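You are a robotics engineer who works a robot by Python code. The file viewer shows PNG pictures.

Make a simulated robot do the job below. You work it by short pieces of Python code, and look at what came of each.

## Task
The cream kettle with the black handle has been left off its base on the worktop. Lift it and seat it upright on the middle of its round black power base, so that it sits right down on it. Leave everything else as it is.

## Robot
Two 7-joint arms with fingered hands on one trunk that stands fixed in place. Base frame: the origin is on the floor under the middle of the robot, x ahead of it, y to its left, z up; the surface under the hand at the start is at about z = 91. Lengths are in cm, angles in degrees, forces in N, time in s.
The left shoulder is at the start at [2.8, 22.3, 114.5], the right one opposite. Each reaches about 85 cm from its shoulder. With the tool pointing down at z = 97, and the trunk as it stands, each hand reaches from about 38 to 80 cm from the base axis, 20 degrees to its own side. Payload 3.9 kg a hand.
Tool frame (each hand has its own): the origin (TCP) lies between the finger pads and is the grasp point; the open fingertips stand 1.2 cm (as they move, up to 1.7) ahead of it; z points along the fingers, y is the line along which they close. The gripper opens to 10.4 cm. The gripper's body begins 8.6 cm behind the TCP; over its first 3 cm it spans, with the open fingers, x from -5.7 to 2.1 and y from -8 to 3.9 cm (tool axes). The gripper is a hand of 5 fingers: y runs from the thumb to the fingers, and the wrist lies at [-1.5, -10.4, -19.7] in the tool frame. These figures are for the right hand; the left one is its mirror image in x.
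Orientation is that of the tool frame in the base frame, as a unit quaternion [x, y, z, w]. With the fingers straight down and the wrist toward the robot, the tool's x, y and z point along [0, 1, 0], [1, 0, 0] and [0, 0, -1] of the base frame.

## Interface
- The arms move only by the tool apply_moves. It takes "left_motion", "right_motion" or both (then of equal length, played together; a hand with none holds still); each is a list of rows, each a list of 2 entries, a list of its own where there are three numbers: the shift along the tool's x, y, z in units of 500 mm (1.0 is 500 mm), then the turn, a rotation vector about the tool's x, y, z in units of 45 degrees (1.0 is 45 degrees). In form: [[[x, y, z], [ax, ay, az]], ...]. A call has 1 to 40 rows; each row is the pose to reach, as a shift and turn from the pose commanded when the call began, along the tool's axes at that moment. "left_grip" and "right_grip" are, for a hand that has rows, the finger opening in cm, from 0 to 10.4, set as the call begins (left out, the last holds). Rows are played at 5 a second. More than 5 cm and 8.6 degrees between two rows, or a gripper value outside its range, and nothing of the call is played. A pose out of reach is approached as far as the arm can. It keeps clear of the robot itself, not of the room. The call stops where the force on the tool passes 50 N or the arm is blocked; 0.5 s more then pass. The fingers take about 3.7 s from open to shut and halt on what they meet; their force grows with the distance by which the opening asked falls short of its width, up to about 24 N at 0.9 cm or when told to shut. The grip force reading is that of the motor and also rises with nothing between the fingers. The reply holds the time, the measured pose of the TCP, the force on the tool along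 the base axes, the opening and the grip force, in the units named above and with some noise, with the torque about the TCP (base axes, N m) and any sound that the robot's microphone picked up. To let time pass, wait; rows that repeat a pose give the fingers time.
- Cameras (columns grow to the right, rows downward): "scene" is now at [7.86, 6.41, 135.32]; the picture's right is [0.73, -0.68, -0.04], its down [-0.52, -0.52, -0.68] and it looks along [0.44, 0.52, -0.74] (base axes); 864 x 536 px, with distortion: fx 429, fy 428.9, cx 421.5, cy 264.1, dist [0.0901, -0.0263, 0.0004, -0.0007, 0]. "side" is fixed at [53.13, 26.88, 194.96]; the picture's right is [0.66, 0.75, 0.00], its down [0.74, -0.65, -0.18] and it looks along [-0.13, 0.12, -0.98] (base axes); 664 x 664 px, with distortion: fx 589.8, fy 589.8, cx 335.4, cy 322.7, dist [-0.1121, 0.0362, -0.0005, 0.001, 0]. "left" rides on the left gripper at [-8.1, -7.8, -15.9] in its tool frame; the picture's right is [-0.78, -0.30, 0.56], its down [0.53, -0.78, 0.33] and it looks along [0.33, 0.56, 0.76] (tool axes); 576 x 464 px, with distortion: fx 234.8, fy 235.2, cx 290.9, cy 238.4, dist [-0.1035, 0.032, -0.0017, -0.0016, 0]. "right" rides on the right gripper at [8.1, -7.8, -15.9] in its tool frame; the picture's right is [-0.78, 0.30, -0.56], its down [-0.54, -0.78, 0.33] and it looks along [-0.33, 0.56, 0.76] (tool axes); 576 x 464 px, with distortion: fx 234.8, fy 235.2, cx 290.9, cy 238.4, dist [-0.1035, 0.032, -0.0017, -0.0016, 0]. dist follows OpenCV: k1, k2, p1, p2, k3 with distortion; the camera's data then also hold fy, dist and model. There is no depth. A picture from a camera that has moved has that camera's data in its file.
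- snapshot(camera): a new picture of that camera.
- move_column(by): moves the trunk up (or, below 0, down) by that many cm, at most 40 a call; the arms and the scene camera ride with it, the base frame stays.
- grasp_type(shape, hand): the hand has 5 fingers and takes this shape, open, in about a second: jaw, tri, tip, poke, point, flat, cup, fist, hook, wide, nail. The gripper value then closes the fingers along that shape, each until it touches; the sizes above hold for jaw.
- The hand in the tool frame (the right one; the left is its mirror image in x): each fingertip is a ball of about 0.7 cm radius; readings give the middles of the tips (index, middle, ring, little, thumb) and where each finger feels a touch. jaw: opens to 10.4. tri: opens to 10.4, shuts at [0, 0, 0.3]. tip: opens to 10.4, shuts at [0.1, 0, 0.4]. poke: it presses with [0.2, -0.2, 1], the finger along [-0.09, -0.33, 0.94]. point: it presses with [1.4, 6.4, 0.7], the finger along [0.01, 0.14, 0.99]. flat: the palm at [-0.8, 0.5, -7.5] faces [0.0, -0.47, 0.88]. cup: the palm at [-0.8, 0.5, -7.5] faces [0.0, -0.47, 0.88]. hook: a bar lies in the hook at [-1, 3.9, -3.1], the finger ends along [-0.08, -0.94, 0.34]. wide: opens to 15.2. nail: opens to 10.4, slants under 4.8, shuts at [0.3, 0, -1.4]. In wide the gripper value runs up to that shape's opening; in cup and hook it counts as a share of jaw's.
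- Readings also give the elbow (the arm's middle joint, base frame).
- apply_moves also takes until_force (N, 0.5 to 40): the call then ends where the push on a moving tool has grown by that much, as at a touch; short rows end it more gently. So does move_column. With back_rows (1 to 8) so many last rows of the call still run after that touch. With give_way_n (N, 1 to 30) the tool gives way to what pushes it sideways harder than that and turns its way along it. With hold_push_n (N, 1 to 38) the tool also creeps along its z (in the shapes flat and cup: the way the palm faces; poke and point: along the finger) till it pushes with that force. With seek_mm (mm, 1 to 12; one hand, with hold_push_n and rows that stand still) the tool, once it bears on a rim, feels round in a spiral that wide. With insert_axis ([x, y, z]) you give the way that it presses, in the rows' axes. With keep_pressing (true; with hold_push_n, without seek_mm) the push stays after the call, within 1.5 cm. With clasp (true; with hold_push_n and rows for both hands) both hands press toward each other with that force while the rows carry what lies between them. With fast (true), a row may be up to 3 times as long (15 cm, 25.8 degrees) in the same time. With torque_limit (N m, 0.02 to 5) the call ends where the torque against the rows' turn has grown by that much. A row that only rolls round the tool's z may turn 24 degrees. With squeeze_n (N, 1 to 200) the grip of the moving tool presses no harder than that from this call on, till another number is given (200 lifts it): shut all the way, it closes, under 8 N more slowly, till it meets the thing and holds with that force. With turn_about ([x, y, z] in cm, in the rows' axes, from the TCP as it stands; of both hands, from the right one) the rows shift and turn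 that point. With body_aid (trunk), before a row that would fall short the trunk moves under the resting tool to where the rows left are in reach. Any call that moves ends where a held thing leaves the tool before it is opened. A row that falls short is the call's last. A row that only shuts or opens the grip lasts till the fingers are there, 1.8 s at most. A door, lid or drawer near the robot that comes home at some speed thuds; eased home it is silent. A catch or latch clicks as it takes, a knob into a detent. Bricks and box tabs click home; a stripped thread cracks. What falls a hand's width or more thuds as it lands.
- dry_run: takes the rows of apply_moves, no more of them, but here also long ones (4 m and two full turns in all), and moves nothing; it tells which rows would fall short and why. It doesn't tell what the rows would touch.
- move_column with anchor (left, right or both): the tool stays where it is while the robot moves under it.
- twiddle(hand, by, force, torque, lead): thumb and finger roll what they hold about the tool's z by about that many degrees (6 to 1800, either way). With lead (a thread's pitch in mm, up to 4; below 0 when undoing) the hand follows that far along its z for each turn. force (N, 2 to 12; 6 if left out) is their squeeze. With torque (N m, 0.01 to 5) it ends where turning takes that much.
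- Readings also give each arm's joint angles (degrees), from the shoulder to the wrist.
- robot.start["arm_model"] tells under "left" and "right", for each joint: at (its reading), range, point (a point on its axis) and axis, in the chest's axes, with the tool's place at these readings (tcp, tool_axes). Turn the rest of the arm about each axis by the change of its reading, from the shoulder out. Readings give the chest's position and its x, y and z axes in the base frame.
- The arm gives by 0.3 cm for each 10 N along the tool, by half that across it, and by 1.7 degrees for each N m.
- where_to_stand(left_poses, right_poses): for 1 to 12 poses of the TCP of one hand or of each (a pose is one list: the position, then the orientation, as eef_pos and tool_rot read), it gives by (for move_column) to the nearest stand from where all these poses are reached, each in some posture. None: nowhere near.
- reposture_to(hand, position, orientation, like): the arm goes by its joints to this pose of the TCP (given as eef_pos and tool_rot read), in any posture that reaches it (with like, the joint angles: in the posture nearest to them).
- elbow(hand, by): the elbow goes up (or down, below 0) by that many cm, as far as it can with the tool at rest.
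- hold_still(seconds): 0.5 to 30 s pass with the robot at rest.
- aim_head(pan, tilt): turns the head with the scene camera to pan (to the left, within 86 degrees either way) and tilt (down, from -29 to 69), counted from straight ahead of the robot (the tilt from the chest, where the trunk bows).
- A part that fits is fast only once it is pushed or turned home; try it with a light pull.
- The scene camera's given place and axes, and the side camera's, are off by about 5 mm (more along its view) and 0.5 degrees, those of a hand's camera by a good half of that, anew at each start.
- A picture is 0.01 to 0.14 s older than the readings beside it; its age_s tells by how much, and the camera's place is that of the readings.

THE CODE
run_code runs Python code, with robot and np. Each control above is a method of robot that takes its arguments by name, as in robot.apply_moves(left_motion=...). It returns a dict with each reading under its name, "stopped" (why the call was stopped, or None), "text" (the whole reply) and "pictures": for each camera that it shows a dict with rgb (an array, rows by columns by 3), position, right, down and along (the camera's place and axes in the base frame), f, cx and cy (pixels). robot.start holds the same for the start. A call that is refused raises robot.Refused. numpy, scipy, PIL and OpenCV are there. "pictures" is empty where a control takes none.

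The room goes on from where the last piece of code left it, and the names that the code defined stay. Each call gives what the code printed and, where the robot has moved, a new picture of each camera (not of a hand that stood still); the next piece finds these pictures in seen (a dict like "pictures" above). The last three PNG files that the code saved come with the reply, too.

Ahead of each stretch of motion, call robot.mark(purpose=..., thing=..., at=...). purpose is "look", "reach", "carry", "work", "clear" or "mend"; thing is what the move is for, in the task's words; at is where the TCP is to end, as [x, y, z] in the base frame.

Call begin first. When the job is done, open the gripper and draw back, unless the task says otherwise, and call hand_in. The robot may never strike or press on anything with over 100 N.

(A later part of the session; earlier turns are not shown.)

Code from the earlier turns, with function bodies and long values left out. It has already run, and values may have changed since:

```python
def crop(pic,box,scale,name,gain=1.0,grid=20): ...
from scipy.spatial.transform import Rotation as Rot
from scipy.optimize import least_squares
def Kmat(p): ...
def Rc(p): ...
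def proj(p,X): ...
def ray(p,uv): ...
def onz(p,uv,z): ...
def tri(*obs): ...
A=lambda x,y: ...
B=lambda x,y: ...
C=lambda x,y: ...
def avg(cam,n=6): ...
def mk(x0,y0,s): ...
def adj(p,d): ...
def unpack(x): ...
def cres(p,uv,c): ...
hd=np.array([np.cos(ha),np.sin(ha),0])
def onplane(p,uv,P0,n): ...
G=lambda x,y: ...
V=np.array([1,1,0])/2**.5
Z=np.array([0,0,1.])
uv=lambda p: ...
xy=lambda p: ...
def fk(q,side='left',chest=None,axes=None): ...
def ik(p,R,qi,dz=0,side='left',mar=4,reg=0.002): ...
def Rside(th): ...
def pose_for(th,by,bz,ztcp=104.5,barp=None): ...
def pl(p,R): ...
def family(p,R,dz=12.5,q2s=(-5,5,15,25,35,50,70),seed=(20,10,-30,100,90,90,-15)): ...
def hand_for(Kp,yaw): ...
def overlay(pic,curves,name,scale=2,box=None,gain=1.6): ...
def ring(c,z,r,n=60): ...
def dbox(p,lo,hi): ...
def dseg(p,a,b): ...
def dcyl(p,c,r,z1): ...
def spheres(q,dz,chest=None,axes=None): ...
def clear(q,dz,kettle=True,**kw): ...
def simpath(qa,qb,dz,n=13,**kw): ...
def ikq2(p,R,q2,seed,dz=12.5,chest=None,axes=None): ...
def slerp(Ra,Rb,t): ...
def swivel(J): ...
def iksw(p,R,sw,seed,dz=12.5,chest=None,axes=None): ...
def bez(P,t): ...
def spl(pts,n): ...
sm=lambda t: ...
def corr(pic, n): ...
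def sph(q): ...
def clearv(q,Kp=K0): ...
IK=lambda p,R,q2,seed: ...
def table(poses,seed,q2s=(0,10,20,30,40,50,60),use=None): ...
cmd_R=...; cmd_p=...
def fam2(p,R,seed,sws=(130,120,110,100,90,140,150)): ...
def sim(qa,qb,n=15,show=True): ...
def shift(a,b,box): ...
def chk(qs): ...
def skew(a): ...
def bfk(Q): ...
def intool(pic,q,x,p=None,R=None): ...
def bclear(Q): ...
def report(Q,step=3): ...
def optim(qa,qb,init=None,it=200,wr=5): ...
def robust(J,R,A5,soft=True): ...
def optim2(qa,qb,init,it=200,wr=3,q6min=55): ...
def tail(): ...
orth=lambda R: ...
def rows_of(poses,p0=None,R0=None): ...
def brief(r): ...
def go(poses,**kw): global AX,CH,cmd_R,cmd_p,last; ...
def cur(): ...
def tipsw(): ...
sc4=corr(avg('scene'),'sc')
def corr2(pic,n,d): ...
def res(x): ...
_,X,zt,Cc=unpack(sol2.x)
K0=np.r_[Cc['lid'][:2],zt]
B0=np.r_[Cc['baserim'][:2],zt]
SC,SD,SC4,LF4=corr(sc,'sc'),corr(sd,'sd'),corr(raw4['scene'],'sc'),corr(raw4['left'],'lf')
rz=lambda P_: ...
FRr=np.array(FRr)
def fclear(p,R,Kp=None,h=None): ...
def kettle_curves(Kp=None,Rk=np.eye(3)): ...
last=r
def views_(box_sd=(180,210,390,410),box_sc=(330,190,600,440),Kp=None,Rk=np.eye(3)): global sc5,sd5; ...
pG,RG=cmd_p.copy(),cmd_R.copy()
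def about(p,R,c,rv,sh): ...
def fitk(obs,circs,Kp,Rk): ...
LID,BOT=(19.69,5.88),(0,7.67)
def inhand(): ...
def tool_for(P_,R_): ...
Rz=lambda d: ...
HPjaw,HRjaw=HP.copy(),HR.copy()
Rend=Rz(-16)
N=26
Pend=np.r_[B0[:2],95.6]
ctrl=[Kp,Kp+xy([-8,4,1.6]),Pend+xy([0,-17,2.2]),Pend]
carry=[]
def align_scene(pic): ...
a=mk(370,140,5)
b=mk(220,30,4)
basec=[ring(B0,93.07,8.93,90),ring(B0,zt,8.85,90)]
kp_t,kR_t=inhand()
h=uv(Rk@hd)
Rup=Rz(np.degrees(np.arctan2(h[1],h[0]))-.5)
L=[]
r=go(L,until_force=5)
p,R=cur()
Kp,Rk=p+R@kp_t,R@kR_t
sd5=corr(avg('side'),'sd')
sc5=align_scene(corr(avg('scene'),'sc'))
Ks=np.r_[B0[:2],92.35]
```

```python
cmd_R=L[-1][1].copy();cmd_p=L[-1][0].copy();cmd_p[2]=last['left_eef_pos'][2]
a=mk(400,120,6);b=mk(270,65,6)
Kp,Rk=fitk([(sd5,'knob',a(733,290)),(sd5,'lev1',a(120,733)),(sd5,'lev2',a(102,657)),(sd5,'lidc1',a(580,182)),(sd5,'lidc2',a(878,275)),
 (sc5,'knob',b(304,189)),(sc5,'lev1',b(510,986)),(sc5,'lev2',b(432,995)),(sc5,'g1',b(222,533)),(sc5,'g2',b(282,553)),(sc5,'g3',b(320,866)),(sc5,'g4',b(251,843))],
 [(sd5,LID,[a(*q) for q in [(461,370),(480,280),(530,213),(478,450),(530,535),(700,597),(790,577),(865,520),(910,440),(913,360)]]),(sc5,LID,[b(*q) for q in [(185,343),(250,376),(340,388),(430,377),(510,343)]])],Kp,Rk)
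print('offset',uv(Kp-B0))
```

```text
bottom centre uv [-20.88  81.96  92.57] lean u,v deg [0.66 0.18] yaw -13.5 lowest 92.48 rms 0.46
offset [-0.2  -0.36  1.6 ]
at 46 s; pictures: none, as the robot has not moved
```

```python
pa,Ra=cmd_p.copy(),cmd_R.copy()
L=[about(pa,Ra,Kp,-V*1.3*s,xy([.2*t,.35*t,-.55*s])) for t,s in ((.4,.1),(.8,.3),(1,.55),(1,.8),(1,1),(1,1),(1,1))]
robot.mark(purpose='carry',thing='kettle',at=L[-1][0].round(1).tolist())
r=go(L)
sd5=corr(avg('side'),'sd');sc5=align_scene(corr(avg('scene'),'sc'));Rup=Rz(-14)
overlay(sd5,kettle_curves(Ks,Rup)+basec,'a.png',6,(400,120,570,300),2.2)
overlay(sc5,kettle_curves(Ks,Rup)+basec,'b.png',6,(270,65,430,245),2.4)
```

```text
clock: 47.2
left_eef_pos: [56.37, 63.86, 107.11]
left_tool_rot: [-0.011, 0.659, 0.251, 0.709]
left_wrist_force: [0.2, -3.5, -0.7]
left_mean force: [0.28, -1.81, -1.48]
left_wrist_torque: [-0.86, -0.7, 0.23]
left_grip_width: 0.45
left_finger_force: 24.5
left_shape: hook
left_fingertips: [[-0.75, 1.16, -4.78], [0.86, -0.78, -6.0], [2.62, -1.28, -6.07], [4.44, -0.07, -5.61], [-5.66, 4.31, -4.01]]
left_touch: [[-1.26, 2.99, -6.66], [0.97, -0.36, -6.23], [2.73, -1.02, -6.33], [4.29, -0.18, -5.99], [-3.67, 2.09, -6.08]]
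left_joint angles: [22.6, 41.6, -16.5, 63.3, 107.7, 56.2, 12.0]
left_elbow: [12.62, 43.7, 105.48]
left joints allow a turn about the tool's z of: [90.0, -60.0]
trunk travel left (down, up): [-39.1, 0.1]
chest position: [-2.84, 0.13, 127.59]
err [ 0.02 -0.07  0.35] [0.31 1.38 0.33]
scene re-aim [ 0.01  0.02 -0.   -0.03 -0.    0.02]
at 47 s; pictures: scene, side, a.png, b.png
```

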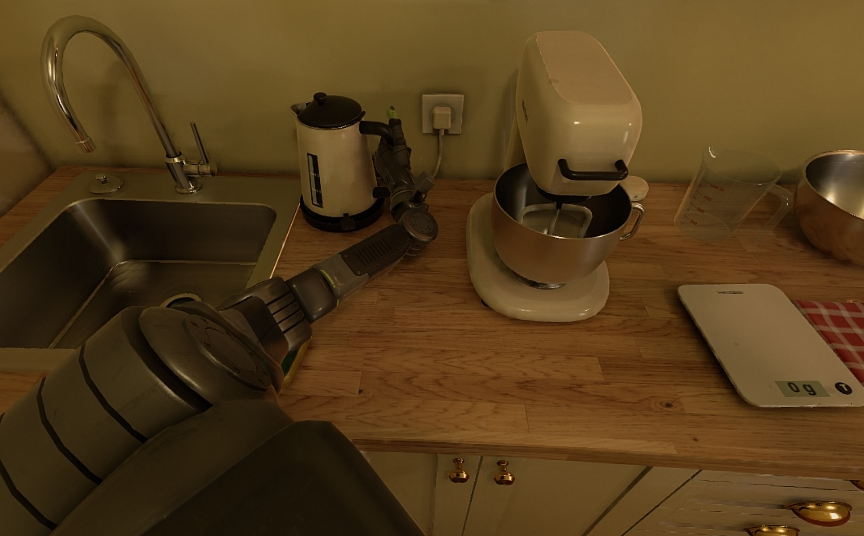

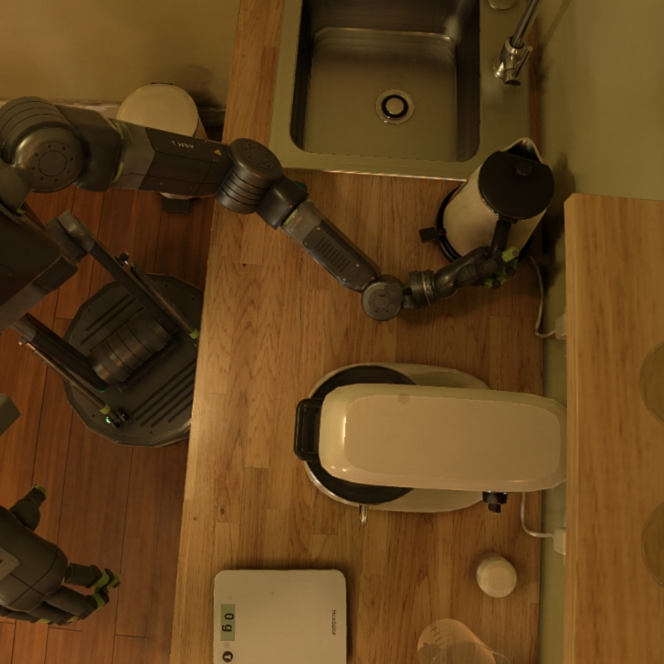

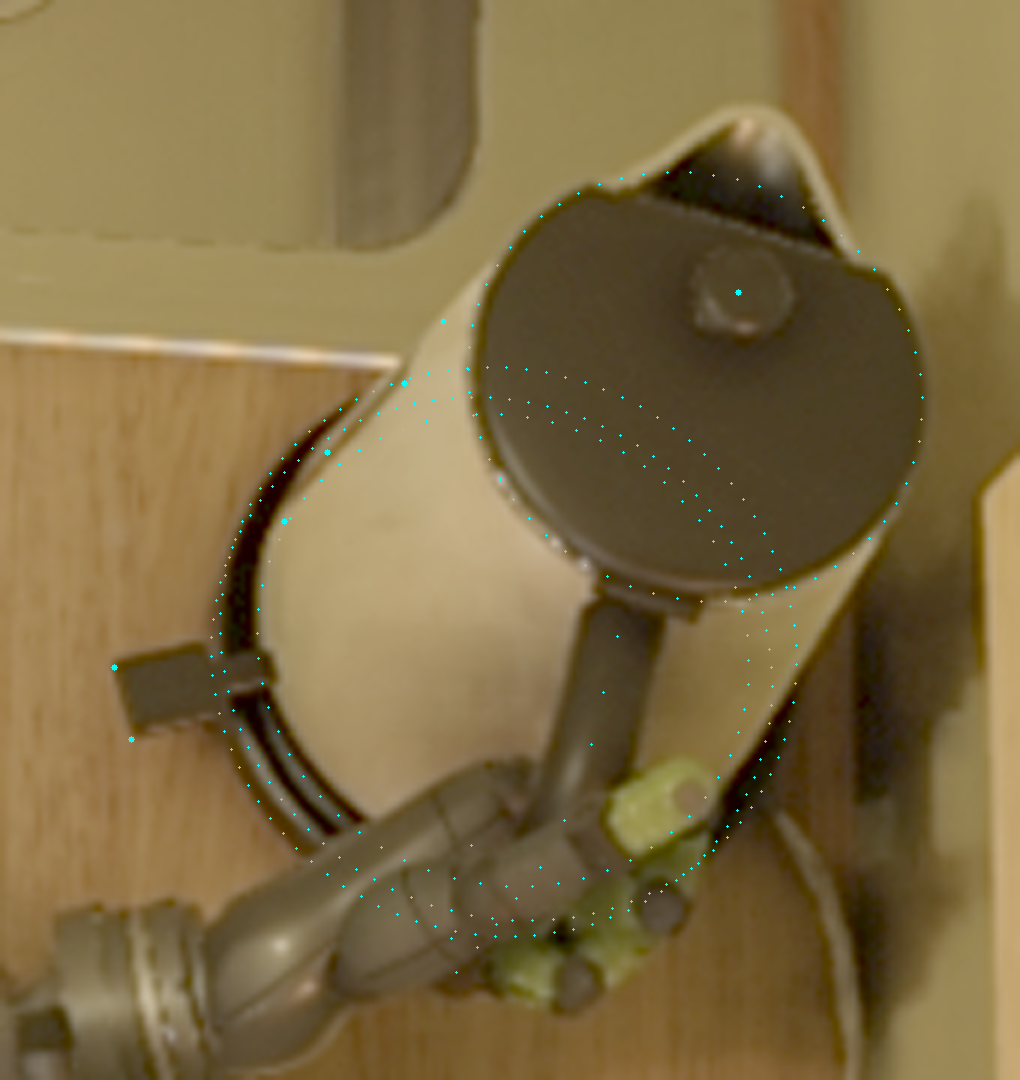

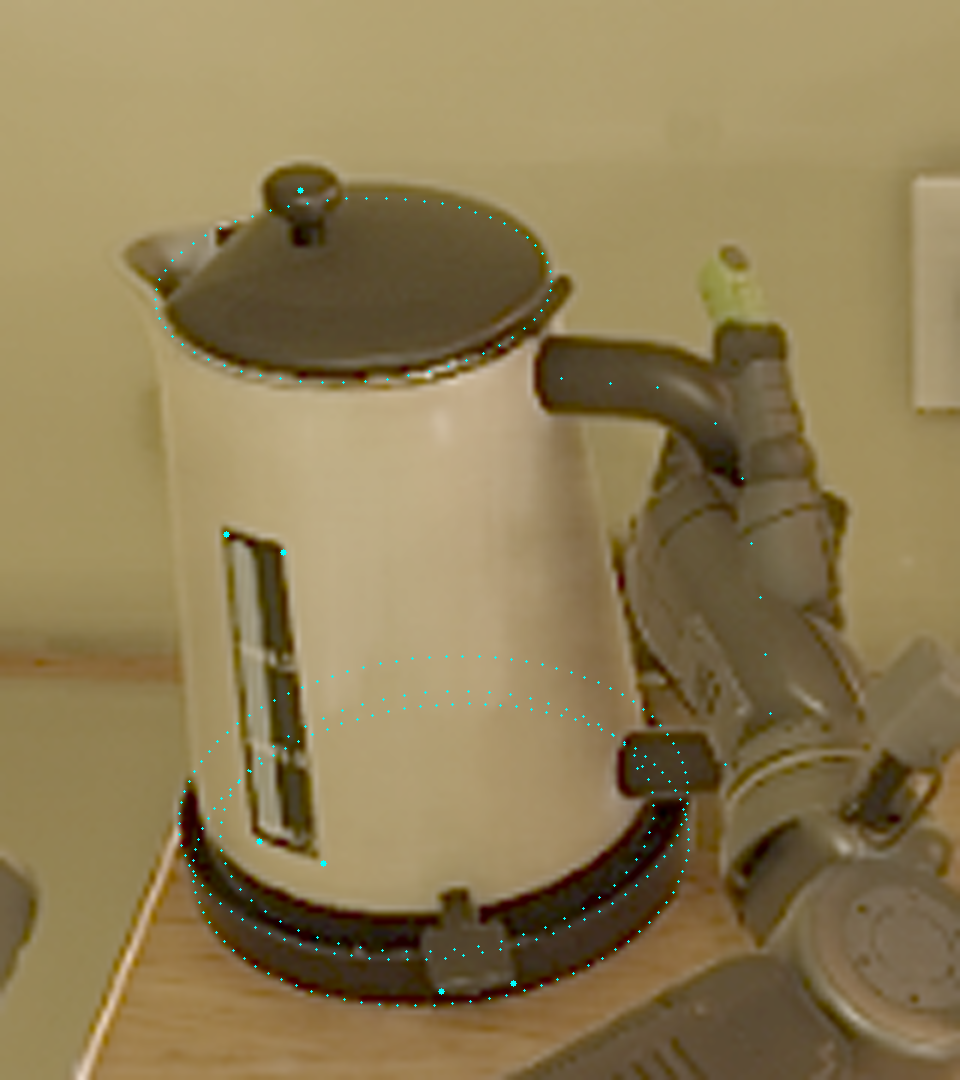

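```python
Kp,Rk=fitk([(sd5,'knob',a(744,288)),(sd5,'lev1',a(132,735)),(sd5,'lev2',a(113,663)),(sd5,'lidc1',a(592,183)),(sd5,'lidc2',a(888,275)),
 (sc5,'knob',b(301,181)),(sc5,'lev1',b(514,978)),(sc5,'lev2',b(436,987)),(sc5,'g1',b(222,526)),(sc5,'g2',b(283,546)),(sc5,'g3',b(321,858)),(sc5,'g4',b(252,835))],
 [(sd5,LID,[a(*q) for q in [(472,370),(491,280),(541,213),(489,450),(541,534),(710,595),(800,575),(875,518),(920,438),(923,358)]]),(sc5,LID,[b(*q) for q in [(183,335),(248,368),(338,380),(428,369),(508,335)]])],Kp,Rk)
print('offset',uv(Kp-B0))
h=uv(Rk@hd);Rup=Rz(np.degrees(np.arctan2(h[1],h[0]))-.5);hF=Rup@hd;KF=Kp.copy()
p,R=cur();print('jaw at present pose',fclear(p,R,KF,hF))
rel=lambda p_,R_:(KF+Rup@(p_-K0),Rup@R_)
pT,RT_=rel(pG,RG);print('thread end',uv(pT),'now',uv(p),'turn',uv(np.degrees(Rot.from_matrix(RT_@R.T).as_rotvec())))
def gl(p_,R_):return R_.T@(KF+Rup@(hd*12.1+Z*15.3)-p_)
print(gl(p,R),gl(pT,RT_))
piv=np.array([-1.3,3,-6.6])
for t in np.linspace(0,1,6):
    R_=slerp(R,RT_,t);c_=p+R@piv;c2=c_*(1-t)+(pT+RT_@piv)*t
    print(t,np.round(fclear(c_-R_@piv,R_,KF,hF),2),np.round(fclear(c2-R_@piv,R_,KF,hF),2),IK(c2-R_@piv,R_,42,last['left_joint angles']).round(0))
```

```text
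bottom centre uv [-20.9   82.27  92.57] lean u,v deg [0.55 0.07] yaw -12.9 lowest 92.49 rms 0.48
offset [-0.22 -0.04  1.59]
jaw at present pose (np.float64(0.6358631773941681), np.float64(-1.0351023265016905))
thread end [ -5.08  83.18 106.29] now [ -5.3   85.02 107.11] turn [-16.2  -11.78 -15.96]
[-1.14  1.65 -6.39] [-1.57  0.81 -5.36]
0.0 [ 0.64 -1.04] [ 0.64 -1.04] [ 23.  42. -17.  63. 108.  56.  13.]
0.2 [ 0.92 -0.99] [ 0.66 -0.8 ] [ 20.  42. -12.  67. 112.  51.  10.]
0.4 [ 1.18 -0.99] [ 0.66 -0.55] [ 16.  42.  -8.  71. 116.  47.   7.]
0.6000000000000001 [ 1.43 -1.01] [ 0.65 -0.28] [ 14.  42.  -4.  75. 122.  42.   3.]
0.8 [ 1.69 -1.03] [ 0.63 -0.01] [ 11.  42.  -0.  78. 129.  38.  -2.]
1.0 [ 1.94 -1.04] [0.59 0.28] [  9.  42.   3.  81. 137.  34.  -8.]
at 47 s; pictures: none, as the robot has not moved
```

```python
pm,Rm=cur();pa,Ra=cmd_p.copy(),cmd_R.copy()
pe=pm-Rm[:,2]*0.6
L=[(pa*(1-t)+pe*t,slerp(Ra,Rm,t)) for t in (0,0,.1,.3,.6,.85,1)]
robot.mark(purpose='clear',thing='kettle',at=pe.round(1).tolist())
r=go(L,left_grip=10.4)
print('kettle shift px',shift(sd5,avg('side',3),(470,130,560,222)))
r=robot.grasp_type(shape='jaw',hand='left');last=r;brief(r)
sd6=corr(avg('side'),'sd');sc6=align_scene(corr(avg('scene'),'sc'));print('kettle shift px',shift(sd5,sd6,(470,130,560,222)))
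overlay(sd6,kettle_curves(KF,Rup)+basec+[tipsw()],'a.png',5.5,(390,120,580,320),2.2)
overlay(sc6,kettle_curves(KF,Rup)+basec+[tipsw()],'b.png',5.5,(270,65,470,255),2.4)
```

```text
clock: 50.8
left_eef_pos: [55.98, 63.51, 107.03]
left_tool_rot: [-0.009, 0.661, 0.245, 0.71]
left_wrist_force: [3.9, -1.9, -0.9]
left_wrist_torque: [-0.13, 0.15, -0.09]
left_grip_width: 3.99
left_finger_force: 0.1
left_shape: hook
left_fingertips: [[-0.85, 3.34, -1.66], [0.99, 3.69, -1.02], [2.77, 3.16, -1.55], [4.73, 2.1, -2.99], [-5.39, 4.46, -4.11]]
left_touch: [[-1.66, 4.48, -6.29], -, -, -, [-3.64, 2.36, -5.92]]
left_joint angles: [20.8, 42.0, -15.5, 65.7, 108.5, 55.9, 11.1]
left_elbow: [11.69, 43.86, 105.27]
left joints allow a turn about the tool's z of: [220.0, -60.0]
trunk travel left (down, up): [-39.1, 0.0]
chest position: [-2.7, 0.38, 127.63]
err [ 0.17 -0.14 -0.  ] [-0.35  0.14 -0.67]
kettle shift px [-3.92 -2.24]
clock: 51.7
left_eef_pos: [55.63, 63.84, 107.18]
left_tool_rot: [-0.013, 0.659, 0.25, 0.709]
left_wrist_force: [-2.0, 1.7, -0.7]
left_wrist_torque: [0.0, -0.04, -0.12]
left_grip_width: 9.64
left_finger_force: 0.2
left_shape: jaw
left_fingertips: [[-0.61, 5.91, 0.24], [1.17, 5.8, 0.25], [2.84, 5.79, 0.09], [4.27, 5.31, -1.85], [-0.44, -5.61, 0.32]]
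left_touch: [[-1.56, 3.1, -6.21], -, -, -, -]
left_joint angles: [20.9, 41.9, -15.3, 65.6, 108.6, 56.4, 10.8]
left_elbow: [11.69, 43.86, 105.27]
trunk travel left (down, up): [-39.1, 0.0]
chest position: [-2.88, 0.22, 127.68]
scene re-aim [-0.04  0.01 -0.01 -0.04 -0.04 -0.01]
kettle shift px [-3.99 -1.91]
at 52 s; pictures: scene, left, side, a.png, b.png
```

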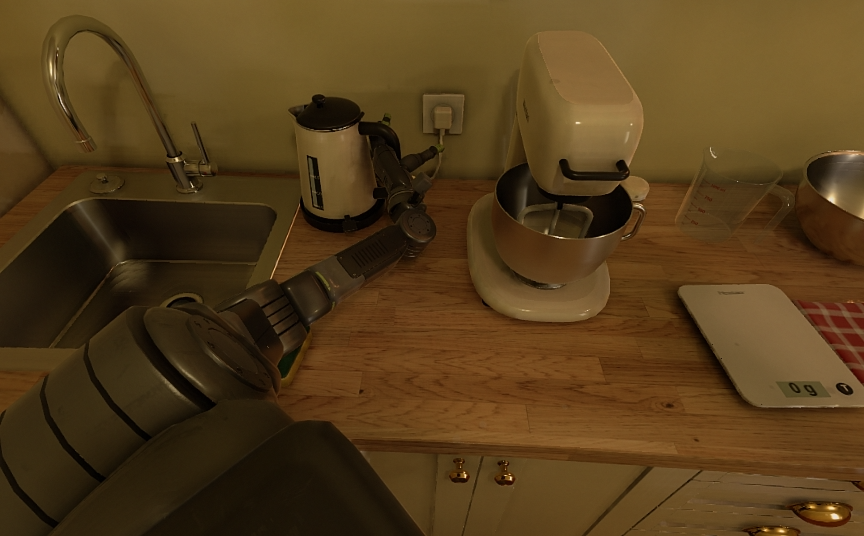

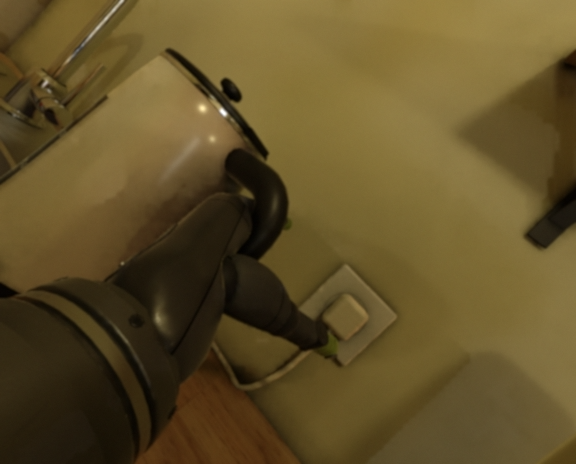

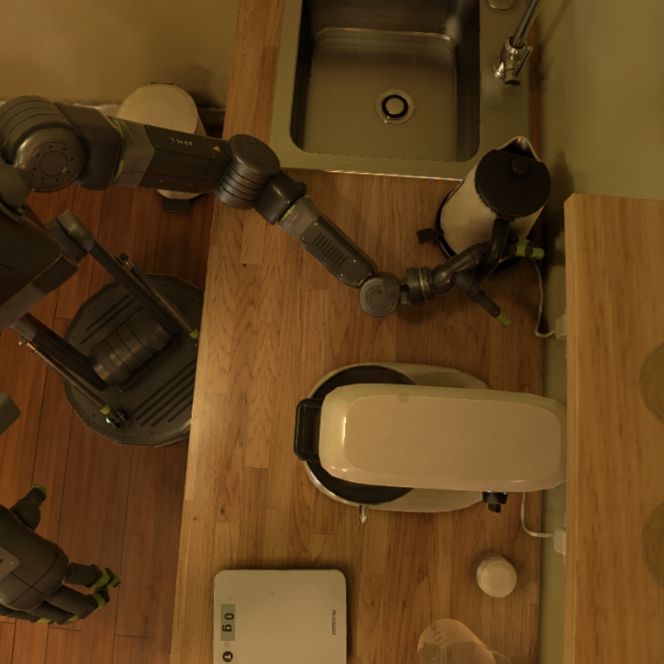

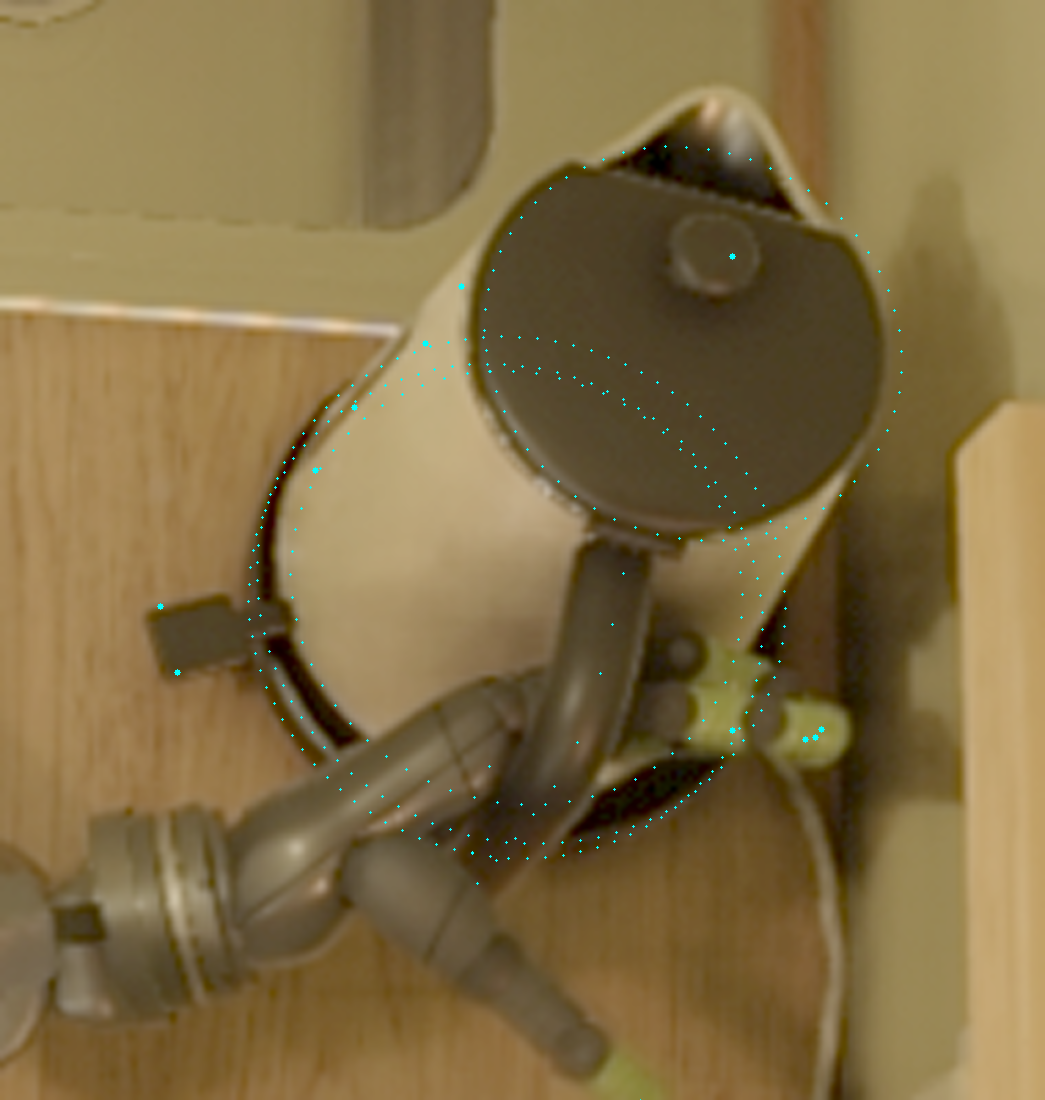

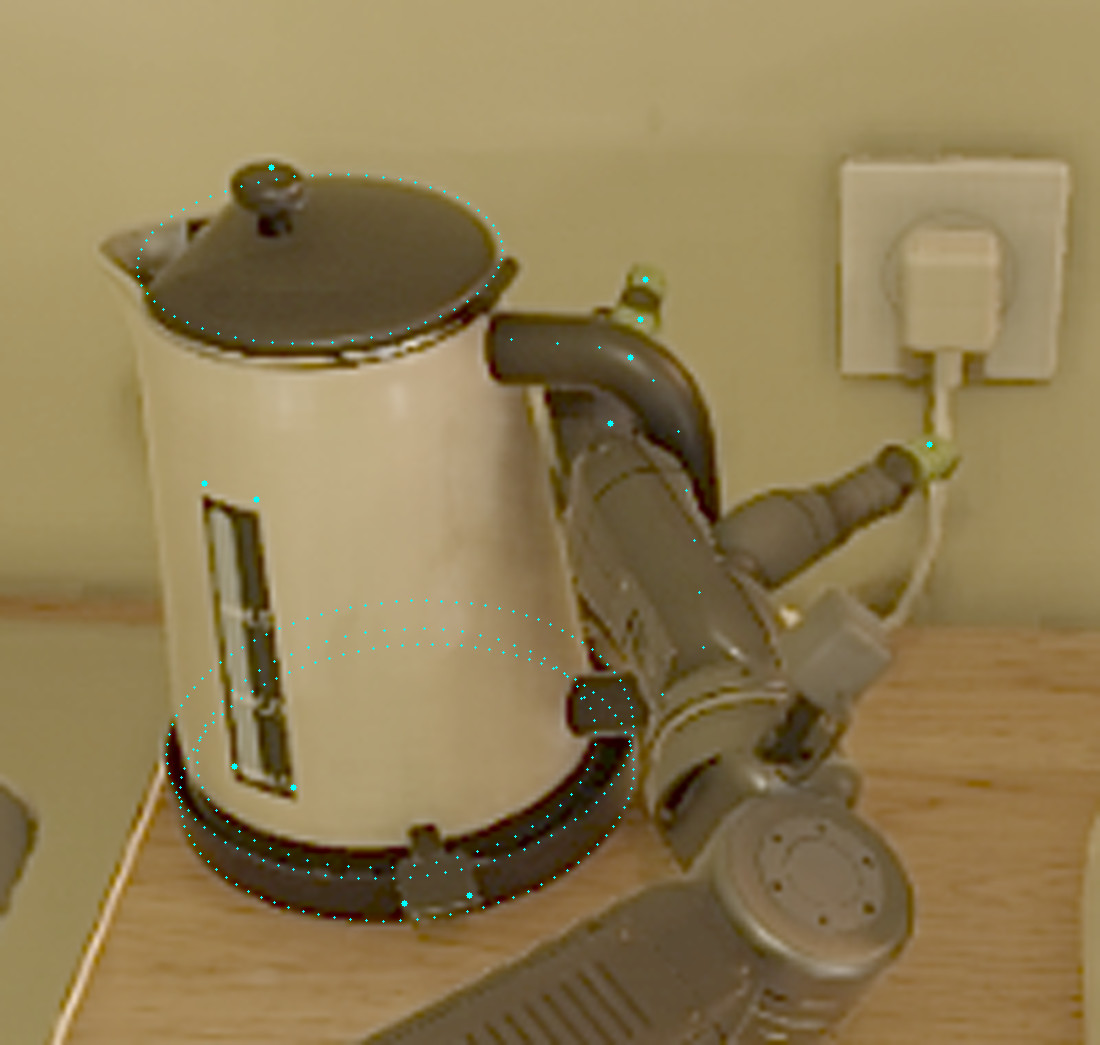

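```python
a=mk(390,120,5.5);b=mk(270,65,5.5)
Kp,Rk=fitk([(sd6,'knob',a(715,251)),(sd6,'lev1',a(164,681)),(sd6,'lev2',a(145,613)),(sd6,'lidc1',a(570,161)),(sd6,'lidc2',a(846,237)),
 (sc6,'knob',b(267,176)),(sc6,'lev1',b(478,908)),(sc6,'lev2',b(409,917)),(sc6,'g1',b(202,494)),(sc6,'g2',b(258,511)),(sc6,'g3',b(297,800)),(sc6,'g4',b(232,779))],
 [(sd6,LID,[a(*q) for q in [(470,330),(485,255),(525,195),(482,400),(530,480),(700,539),(770,520),(835,468),(875,400),(882,325)]]),(sc6,LID,[b(*q) for q in [(162,320),(220,348),(300,358),(380,348),(455,318)]])],Kp,Rk)
print('offset',uv(Kp-B0))
crop(sd6,(420,170,550,290),8,'a.png',3.0,10);crop(sc6,(290,180,400,240),10,'b.png',3.2,10)
```

```text
bottom centre uv [-21.02  81.73  92.43] lean u,v deg [0.09 0.18] yaw -11.2 lowest 92.4 rms 0.49
offset [-0.34 -0.58  1.46]
at 52 s; pictures: a.png, b.png
```

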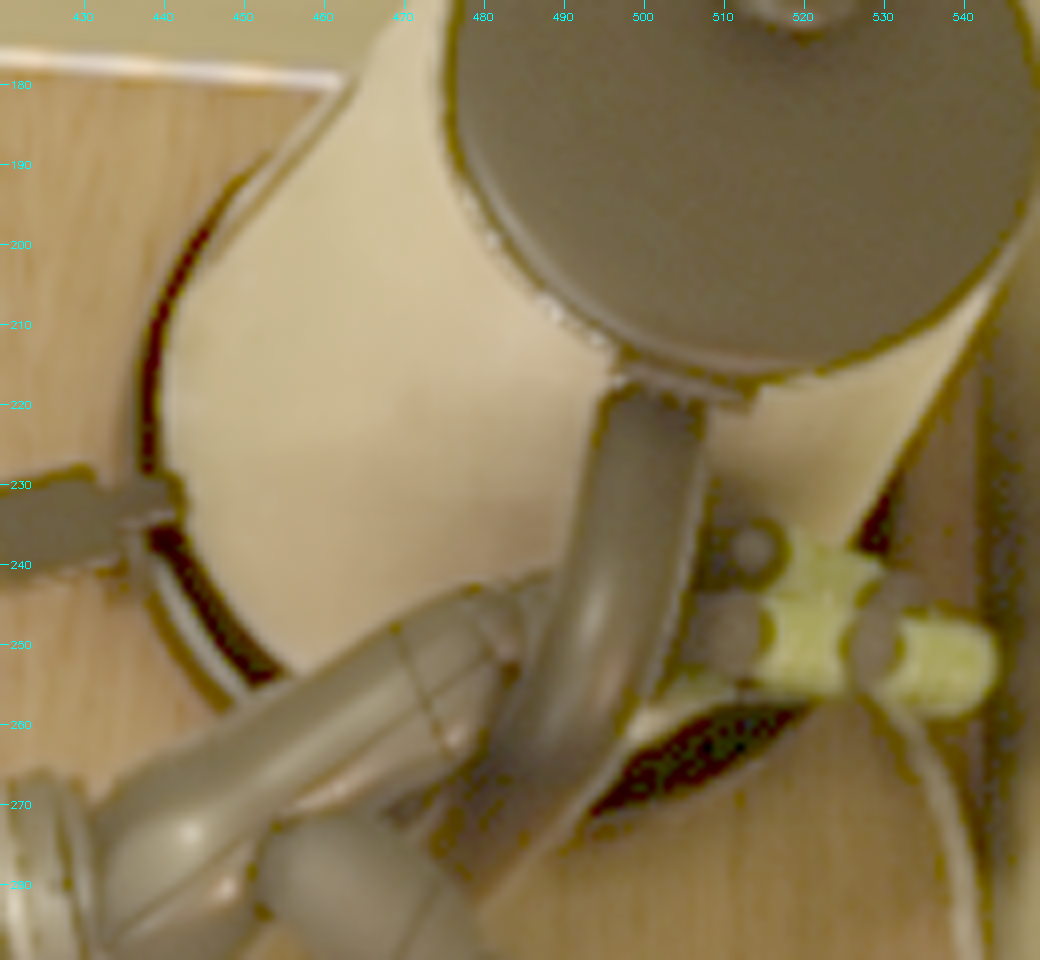

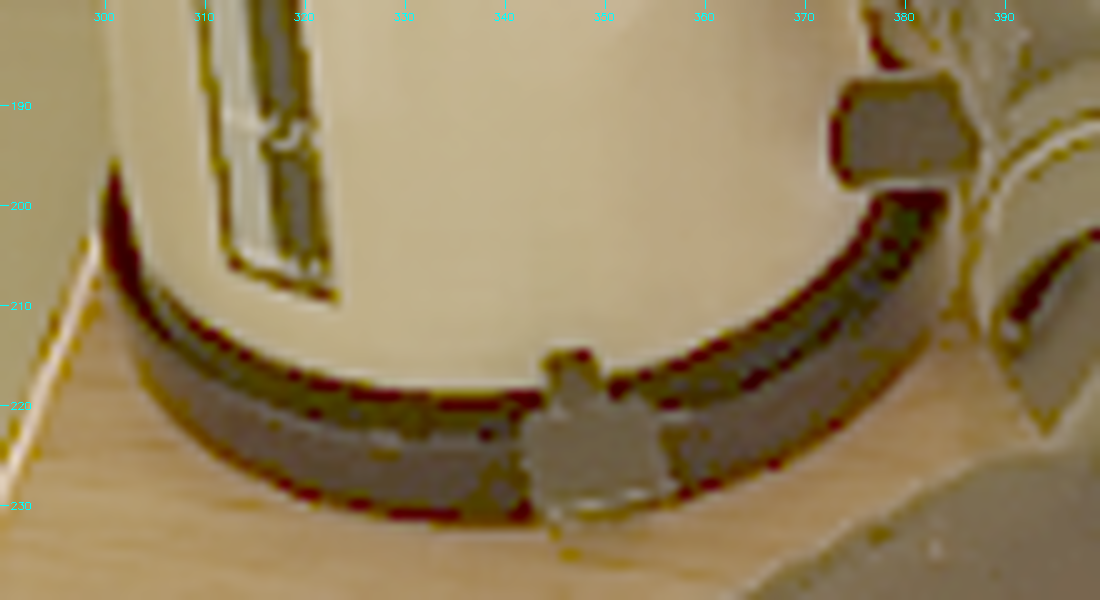

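```python
pa,Ra=cmd_p.copy(),cmd_R.copy()
L=[(pa+xy([.4*t,2.2*t,-.1*min(1,3*t)]),Ra) for t in (.1,.28,.5,.72,.9,1)]
robot.mark(purpose='mend',thing='kettle',at=L[-1][0].round(1).tolist())
r=go(L,until_force=10)
sd7=corr(avg('side'),'sd');sc7=align_scene(corr(avg('scene'),'sc'));Ks=np.r_[B0[:2],92.47]
overlay(sd7,kettle_curves(Ks,Rz(-4))+basec,'a.png',5.5,(390,120,580,320),2.2)
overlay(sc7,kettle_curves(Ks,Rz(-4))+basec,'b.png',5.5,(270,65,470,255),2.4)
```

```text
clock: 53.5
left_eef_pos: [57.63, 64.73, 107.01]
left_tool_rot: [-0.012, 0.66, 0.25, 0.709]
left_wrist_force: [-0.9, -0.6, -0.1]
left_wrist_torque: [0.0, -0.05, 0.02]
left_grip_width: 10.28
left_finger_force: 0.1
left_shape: jaw
left_fingertips: [[-0.59, 5.61, 0.44], [1.15, 5.92, 0.36], [2.7, 5.87, 0.15], [4.43, 5.55, -1.79], [-0.07, -5.87, 0.18]]
left_joint angles: [26.4, 40.4, -17.2, 57.8, 105.6, 54.1, 14.1]
left_elbow: [14.04, 43.17, 105.87]
left joints allow a turn about the tool's z of: [60.0, -60.0]
trunk travel left (down, up): [-39.1, 0.0]
chest position: [-2.89, 0.17, 127.59]
err [-0.02 -0.19  0.08] [-0.19  0.05 -0.01]
scene re-aim [ 0.01  0.    0.01 -0.02  0.    0.02]
at 53 s; pictures: scene, left, side, a.png, b.png
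```

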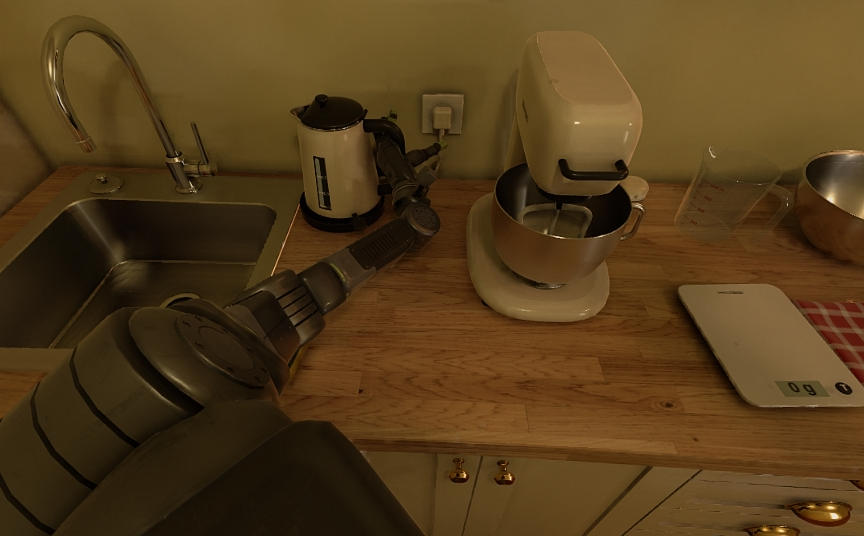

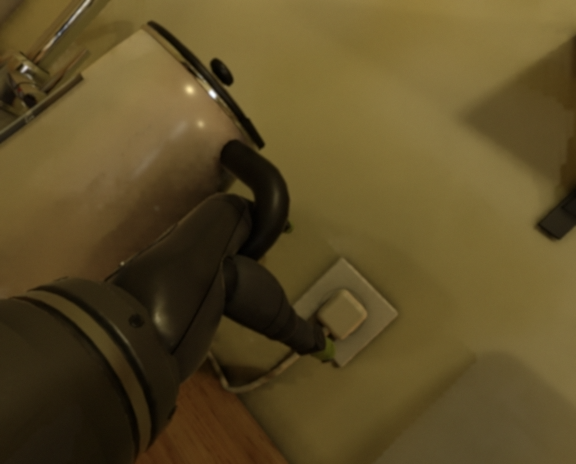

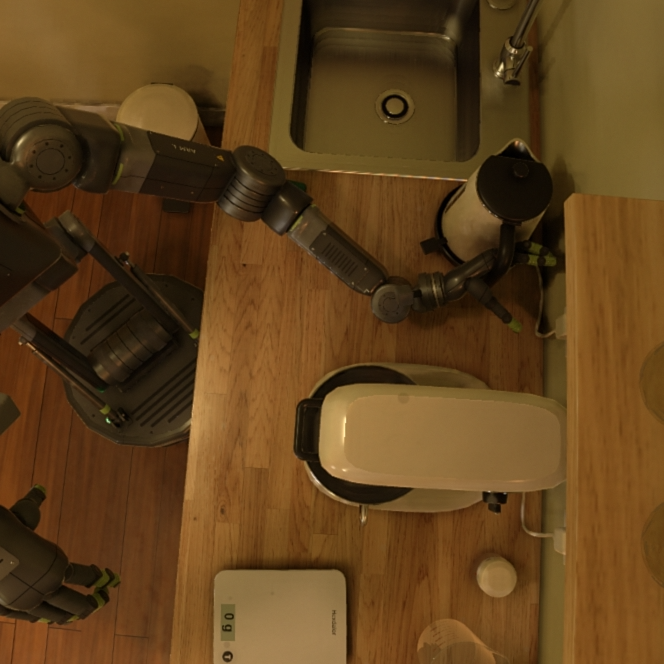

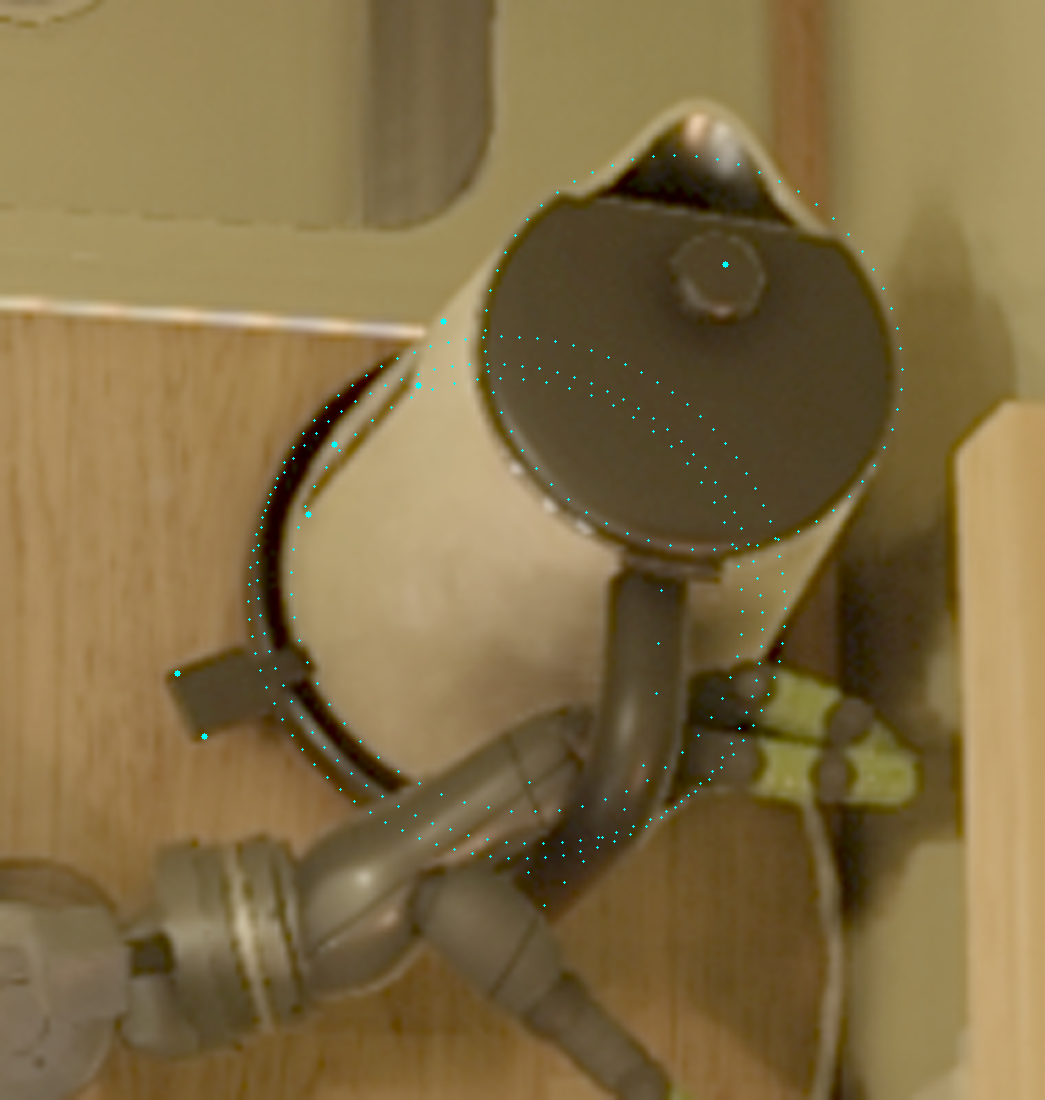

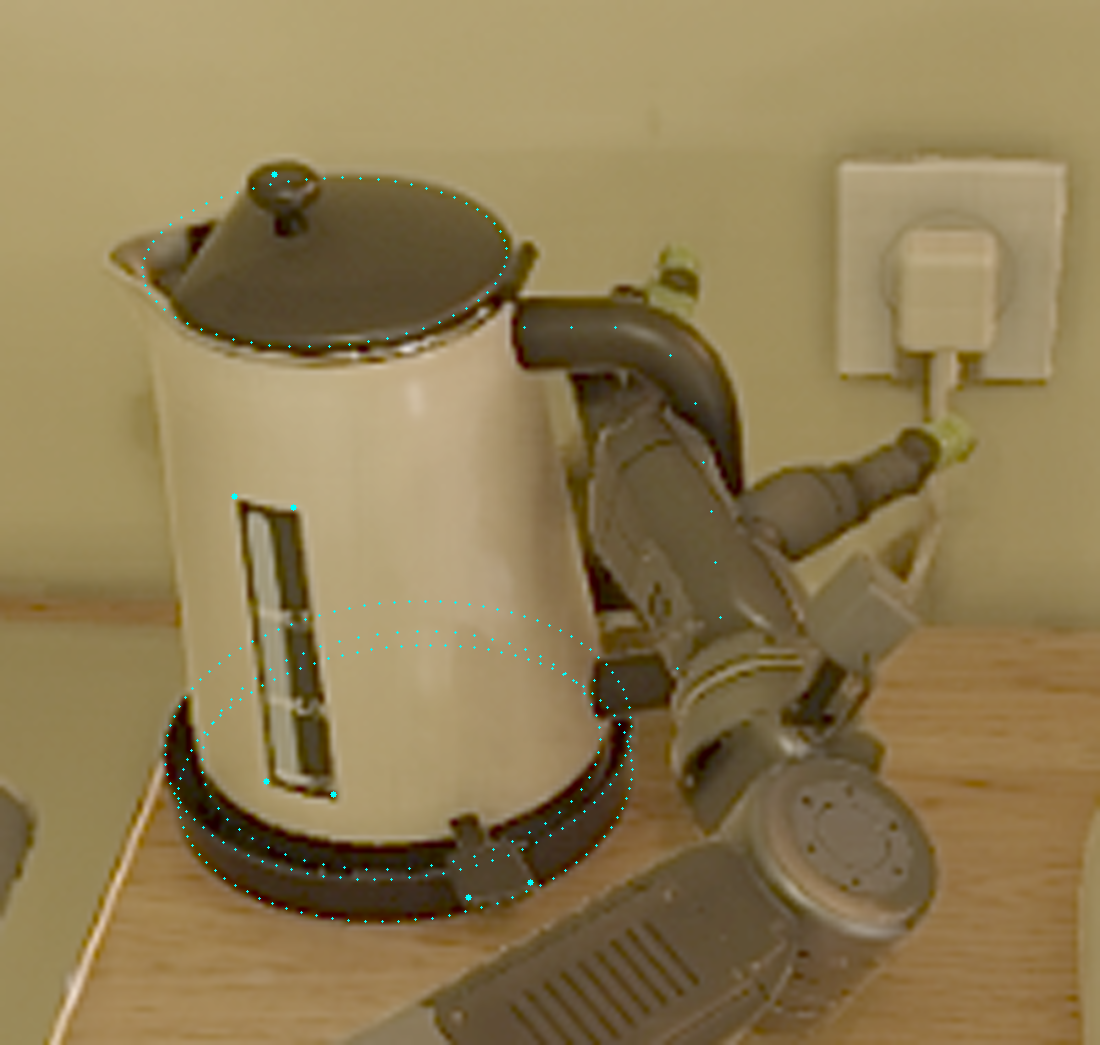

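```python
Kp,Rk=fitk([(sd7,'knob',a(720,272)),(sd7,'lev1',a(194,743)),(sd7,'lev2',a(164,677)),(sd7,'lidc1',a(557,194)),(sd7,'lidc2',a(842,243)),
 (sc7,'knob',b(284,176)),(sc7,'lev1',b(535,888)),(sc7,'lev2',b(468,904)),(sc7,'g1',b(237,499)),(sc7,'g2',b(299,511)),(sc7,'g3',b(337,800)),(sc7,'g4',b(269,787))],
 [(sd7,LID,[a(*q) for q in [(477,352),(492,277),(530,218),(489,422),(537,502),(777,542),(842,490),(884,422),(892,347)]]),(sc7,LID,[b(*q) for q in [(180,318),(235,344),(315,353),(395,343),(470,313)]])],Kp,Rk)
print('offset',uv(Kp-B0))
h=uv(Rk@hd);Rup=Rz(np.degrees(np.arctan2(h[1],h[0]))-.5);hF=Rup@hd;KF=Kp.copy()
FRr=np.where(FRr==1.65,1.3,FRr)
p,R=cmd_p.copy(),cmd_R.copy();loc=lambda p_:uv(K0+Rup.T@(p_-KF));print('now',loc(p),fclear(p,R,KF,hF))
l0=loc(p);Rn=Rup@Rside(67);print(uv(np.degrees(Rot.from_matrix(Rn@R.T).as_rotvec())))
for v_ in np.r_[54,53.3,np.arange(52.5,42,-1)]:
    row=[]
    for t in (0,.33,.66,1):
        R_=slerp(R,Rn,t);zz=l0[2]*(1-t)+104.7*t-.5*(1-t);us=np.arange(10.5,15.5,.1);cl=np.array([min(fclear(rel(xy([u_,v_,zz]),R_)[0],R_,KF,hF)) for u_ in us]);i=cl.argmax();row.append('u %.1f z %.1f cl %5.2f'%(us[i],zz,cl[i]))
    print(v_,' | '.join(row))
```

```text
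bottom centre uv [-20.41  81.99  92.49] lean u,v deg [0.06 0.08] yaw -4.2 lowest 92.47 rms 0.52
offset [ 0.27 -0.32  1.52]
now [ 12.76  53.94 105.41] (np.float64(0.7623058830528266), np.float64(-0.35251825540578774))
[-14.86 -13.34  -4.31]
54.0 u 12.3 z 104.9 cl  0.19 | u 12.3 z 104.8 cl  0.31 | u 12.3 z 104.8 cl  0.34 | u 12.4 z 104.7 cl  0.41
53.3 u 12.4 z 104.9 cl  0.14 | u 12.5 z 104.8 cl  0.28 | u 12.6 z 104.8 cl  0.35 | u 12.7 z 104.7 cl  0.43
52.5 u 12.6 z 104.9 cl  0.02 | u 12.7 z 104.8 cl  0.16 | u 12.8 z 104.8 cl  0.23 | u 13.0 z 104.7 cl  0.35
51.5 u 12.7 z 104.9 cl -0.13 | u 12.9 z 104.8 cl  0.04 | u 13.0 z 104.8 cl  0.12 | u 13.2 z 104.7 cl  0.29
50.5 u 12.8 z 104.9 cl -0.28 | u 13.0 z 104.8 cl  0.01 | u 13.2 z 104.8 cl  0.11 | u 13.3 z 104.7 cl  0.20
49.5 u 12.7 z 104.9 cl -0.33 | u 13.0 z 104.8 cl -0.02 | u 13.2 z 104.8 cl  0.08 | u 13.4 z 104.7 cl  0.23
48.5 u 12.6 z 104.9 cl -0.38 | u 13.0 z 104.8 cl -0.01 | u 13.2 z 104.8 cl  0.14 | u 13.4 z 104.7 cl  0.21
47.5 u 12.4 z 104.9 cl -0.36 | u 12.8 z 104.8 cl  0.02 | u 13.1 z 104.8 cl  0.25 | u 13.3 z 104.7 cl  0.28
46.5 u 12.2 z 104.9 cl -0.39 | u 12.5 z 104.8 cl  0.12 | u 12.9 z 104.8 cl  0.39 | u 13.1 z 104.7 cl  0.44
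45.5 u 12.2 z 104.9 cl -0.21 | u 12.4 z 104.8 cl  0.20 | u 12.7 z 104.8 cl  0.57 | u 12.8 z 104.7 cl  0.62
44.5 u 12.5 z 104.9 cl  0.35 | u 12.5 z 104.8 cl  0.58 | u 12.6 z 104.8 cl  0.92 | u 12.7 z 104.7 cl  1.00
43.5 u 12.9 z 104.9 cl  1.15 | u 12.8 z 104.8 cl  1.23 | u 12.7 z 104.8 cl  1.39 | u 12.7 z 104.7 cl  1.49
42.5 u 13.4 z 104.9 cl  2.04 | u 13.2 z 104.8 cl  1.99 | u 13.0 z 104.8 cl  2.03 | u 12.8 z 104.7 cl  2.08
at 53 s; pictures: none, as the robot has not moved
```

```python
HP,HR=HPjaw,HRjaw
way=[(12.45,53.8,105.15,.1),(12.4,53.5,104.9,.3),(12.55,53.1,104.8,.55),(12.8,52.5,104.7,.8),(13.08,51.6,104.7,1),(13.24,50.5,104.7,1),(13.3,49.4,104.7,1),(13.28,48.3,104.7,1),(13.15,47.2,104.7,1),(12.9,46,104.7,1),(12.65,44.6,104.7,1),(12.6,42.8,104.8,1),(12.7,40.5,105.3,1),(12.8,38,106.2,1),(12.9,36,107.2,1),(13,34.8,107.9,1),(13,34.3,108.2,1)]
L=[(rel(xy([u_,v_,z_]),Rn)[0],slerp(R,Rn,t)) for u_,v_,z_,t in way]
print(np.array([fclear(a_,b_,KF,hF) for a_,b_ in L]).T)
print(np.min([bclear(IK(a_,b_,q2,last['left_joint angles']))[0][0][[0,3,4]] for a_,b_ in L for q2 in (30,40,50)],0))
d=robot.dry_run(left_motion=rows_of(L))['text'];print(d)
if d.startswith('every row'):
    robot.mark(purpose='clear',thing='kettle',at=L[-1][0].round(1).tolist())
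    r=go(L)
    sd8=corr(avg('side'),'sd');sc8=align_scene(corr(avg('scene'),'sc'));lf8=corr(avg('left'),'lf')
    print('kettle shift px',shift(sd7,sd8,(470,130,560,222)))
    overlay(sd8,kettle_curves(Ks,Rup)+basec,'a.png',5.5,(390,120,580,320),2.2)
    overlay(sc8,kettle_curves(Ks,Rup)+basec,'b.png',5.5,(270,65,470,255),2.4)
    crop(lf8,(60,60,360,340),3.5,'c.png',2.4,20)
```

```text
[[0.4  0.26 0.25 0.22 0.2  0.14 0.13 0.2  0.3  0.48 0.95 1.8  2.9  4.53 6.1  7.15 7.57]
 [0.08 0.33 0.39 0.43 0.38 0.33 0.36 0.33 0.42 0.64 1.01 2.02 3.76 5.88 7.7  8.86 9.36]]
[3.55 8.38 2.91]
every row is in reach
left fingertips at the last pose, as now bent (base frame): [[41.6, 57.5, 110.3], [41.4, 57.8, 108.6], [41.2, 57.7, 106.9], [39.5, 56.8, 105.4], [44.8, 46.5, 109.7]]
clock: 58.0
left_eef_pos: [42.79, 51.92, 109.61]
left_tool_rot: [-0.105, 0.699, 0.105, 0.699]
left_wrist_force: [-0.2, -0.1, -0.2]
left_wrist_torque: [-0.01, 0.02, -0.01]
left_grip_width: 10.13
left_finger_force: 0.0
left_shape: jaw
left_fingertips: [[-0.67, 5.86, 0.28], [1.15, 5.92, 0.36], [2.7, 5.87, 0.15], [4.43, 5.55, -1.79], [-0.07, -5.87, 0.18]]
left_joint angles: [-11.0, 43.1, 0.8, 119.7, 136.5, 74.1, -11.9]
left_elbow: [-1.66, 44.74, 104.05]
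left joints allow a turn about the tool's z of: [260.0, -30.0]
trunk travel left (down, up): [-39.1, 0.0]
chest position: [-2.94, 0.13, 127.58]
err [-0.04 -0.11 -0.11] [ 0.    0.   -0.25]
scene re-aim [-0.   -0.01 -0.04 -0.01 -0.04  0.02]
kettle shift px [-0.13 -0.02]
at 58 s; pictures: scene, left, side, a.png, b.png, c.png
```

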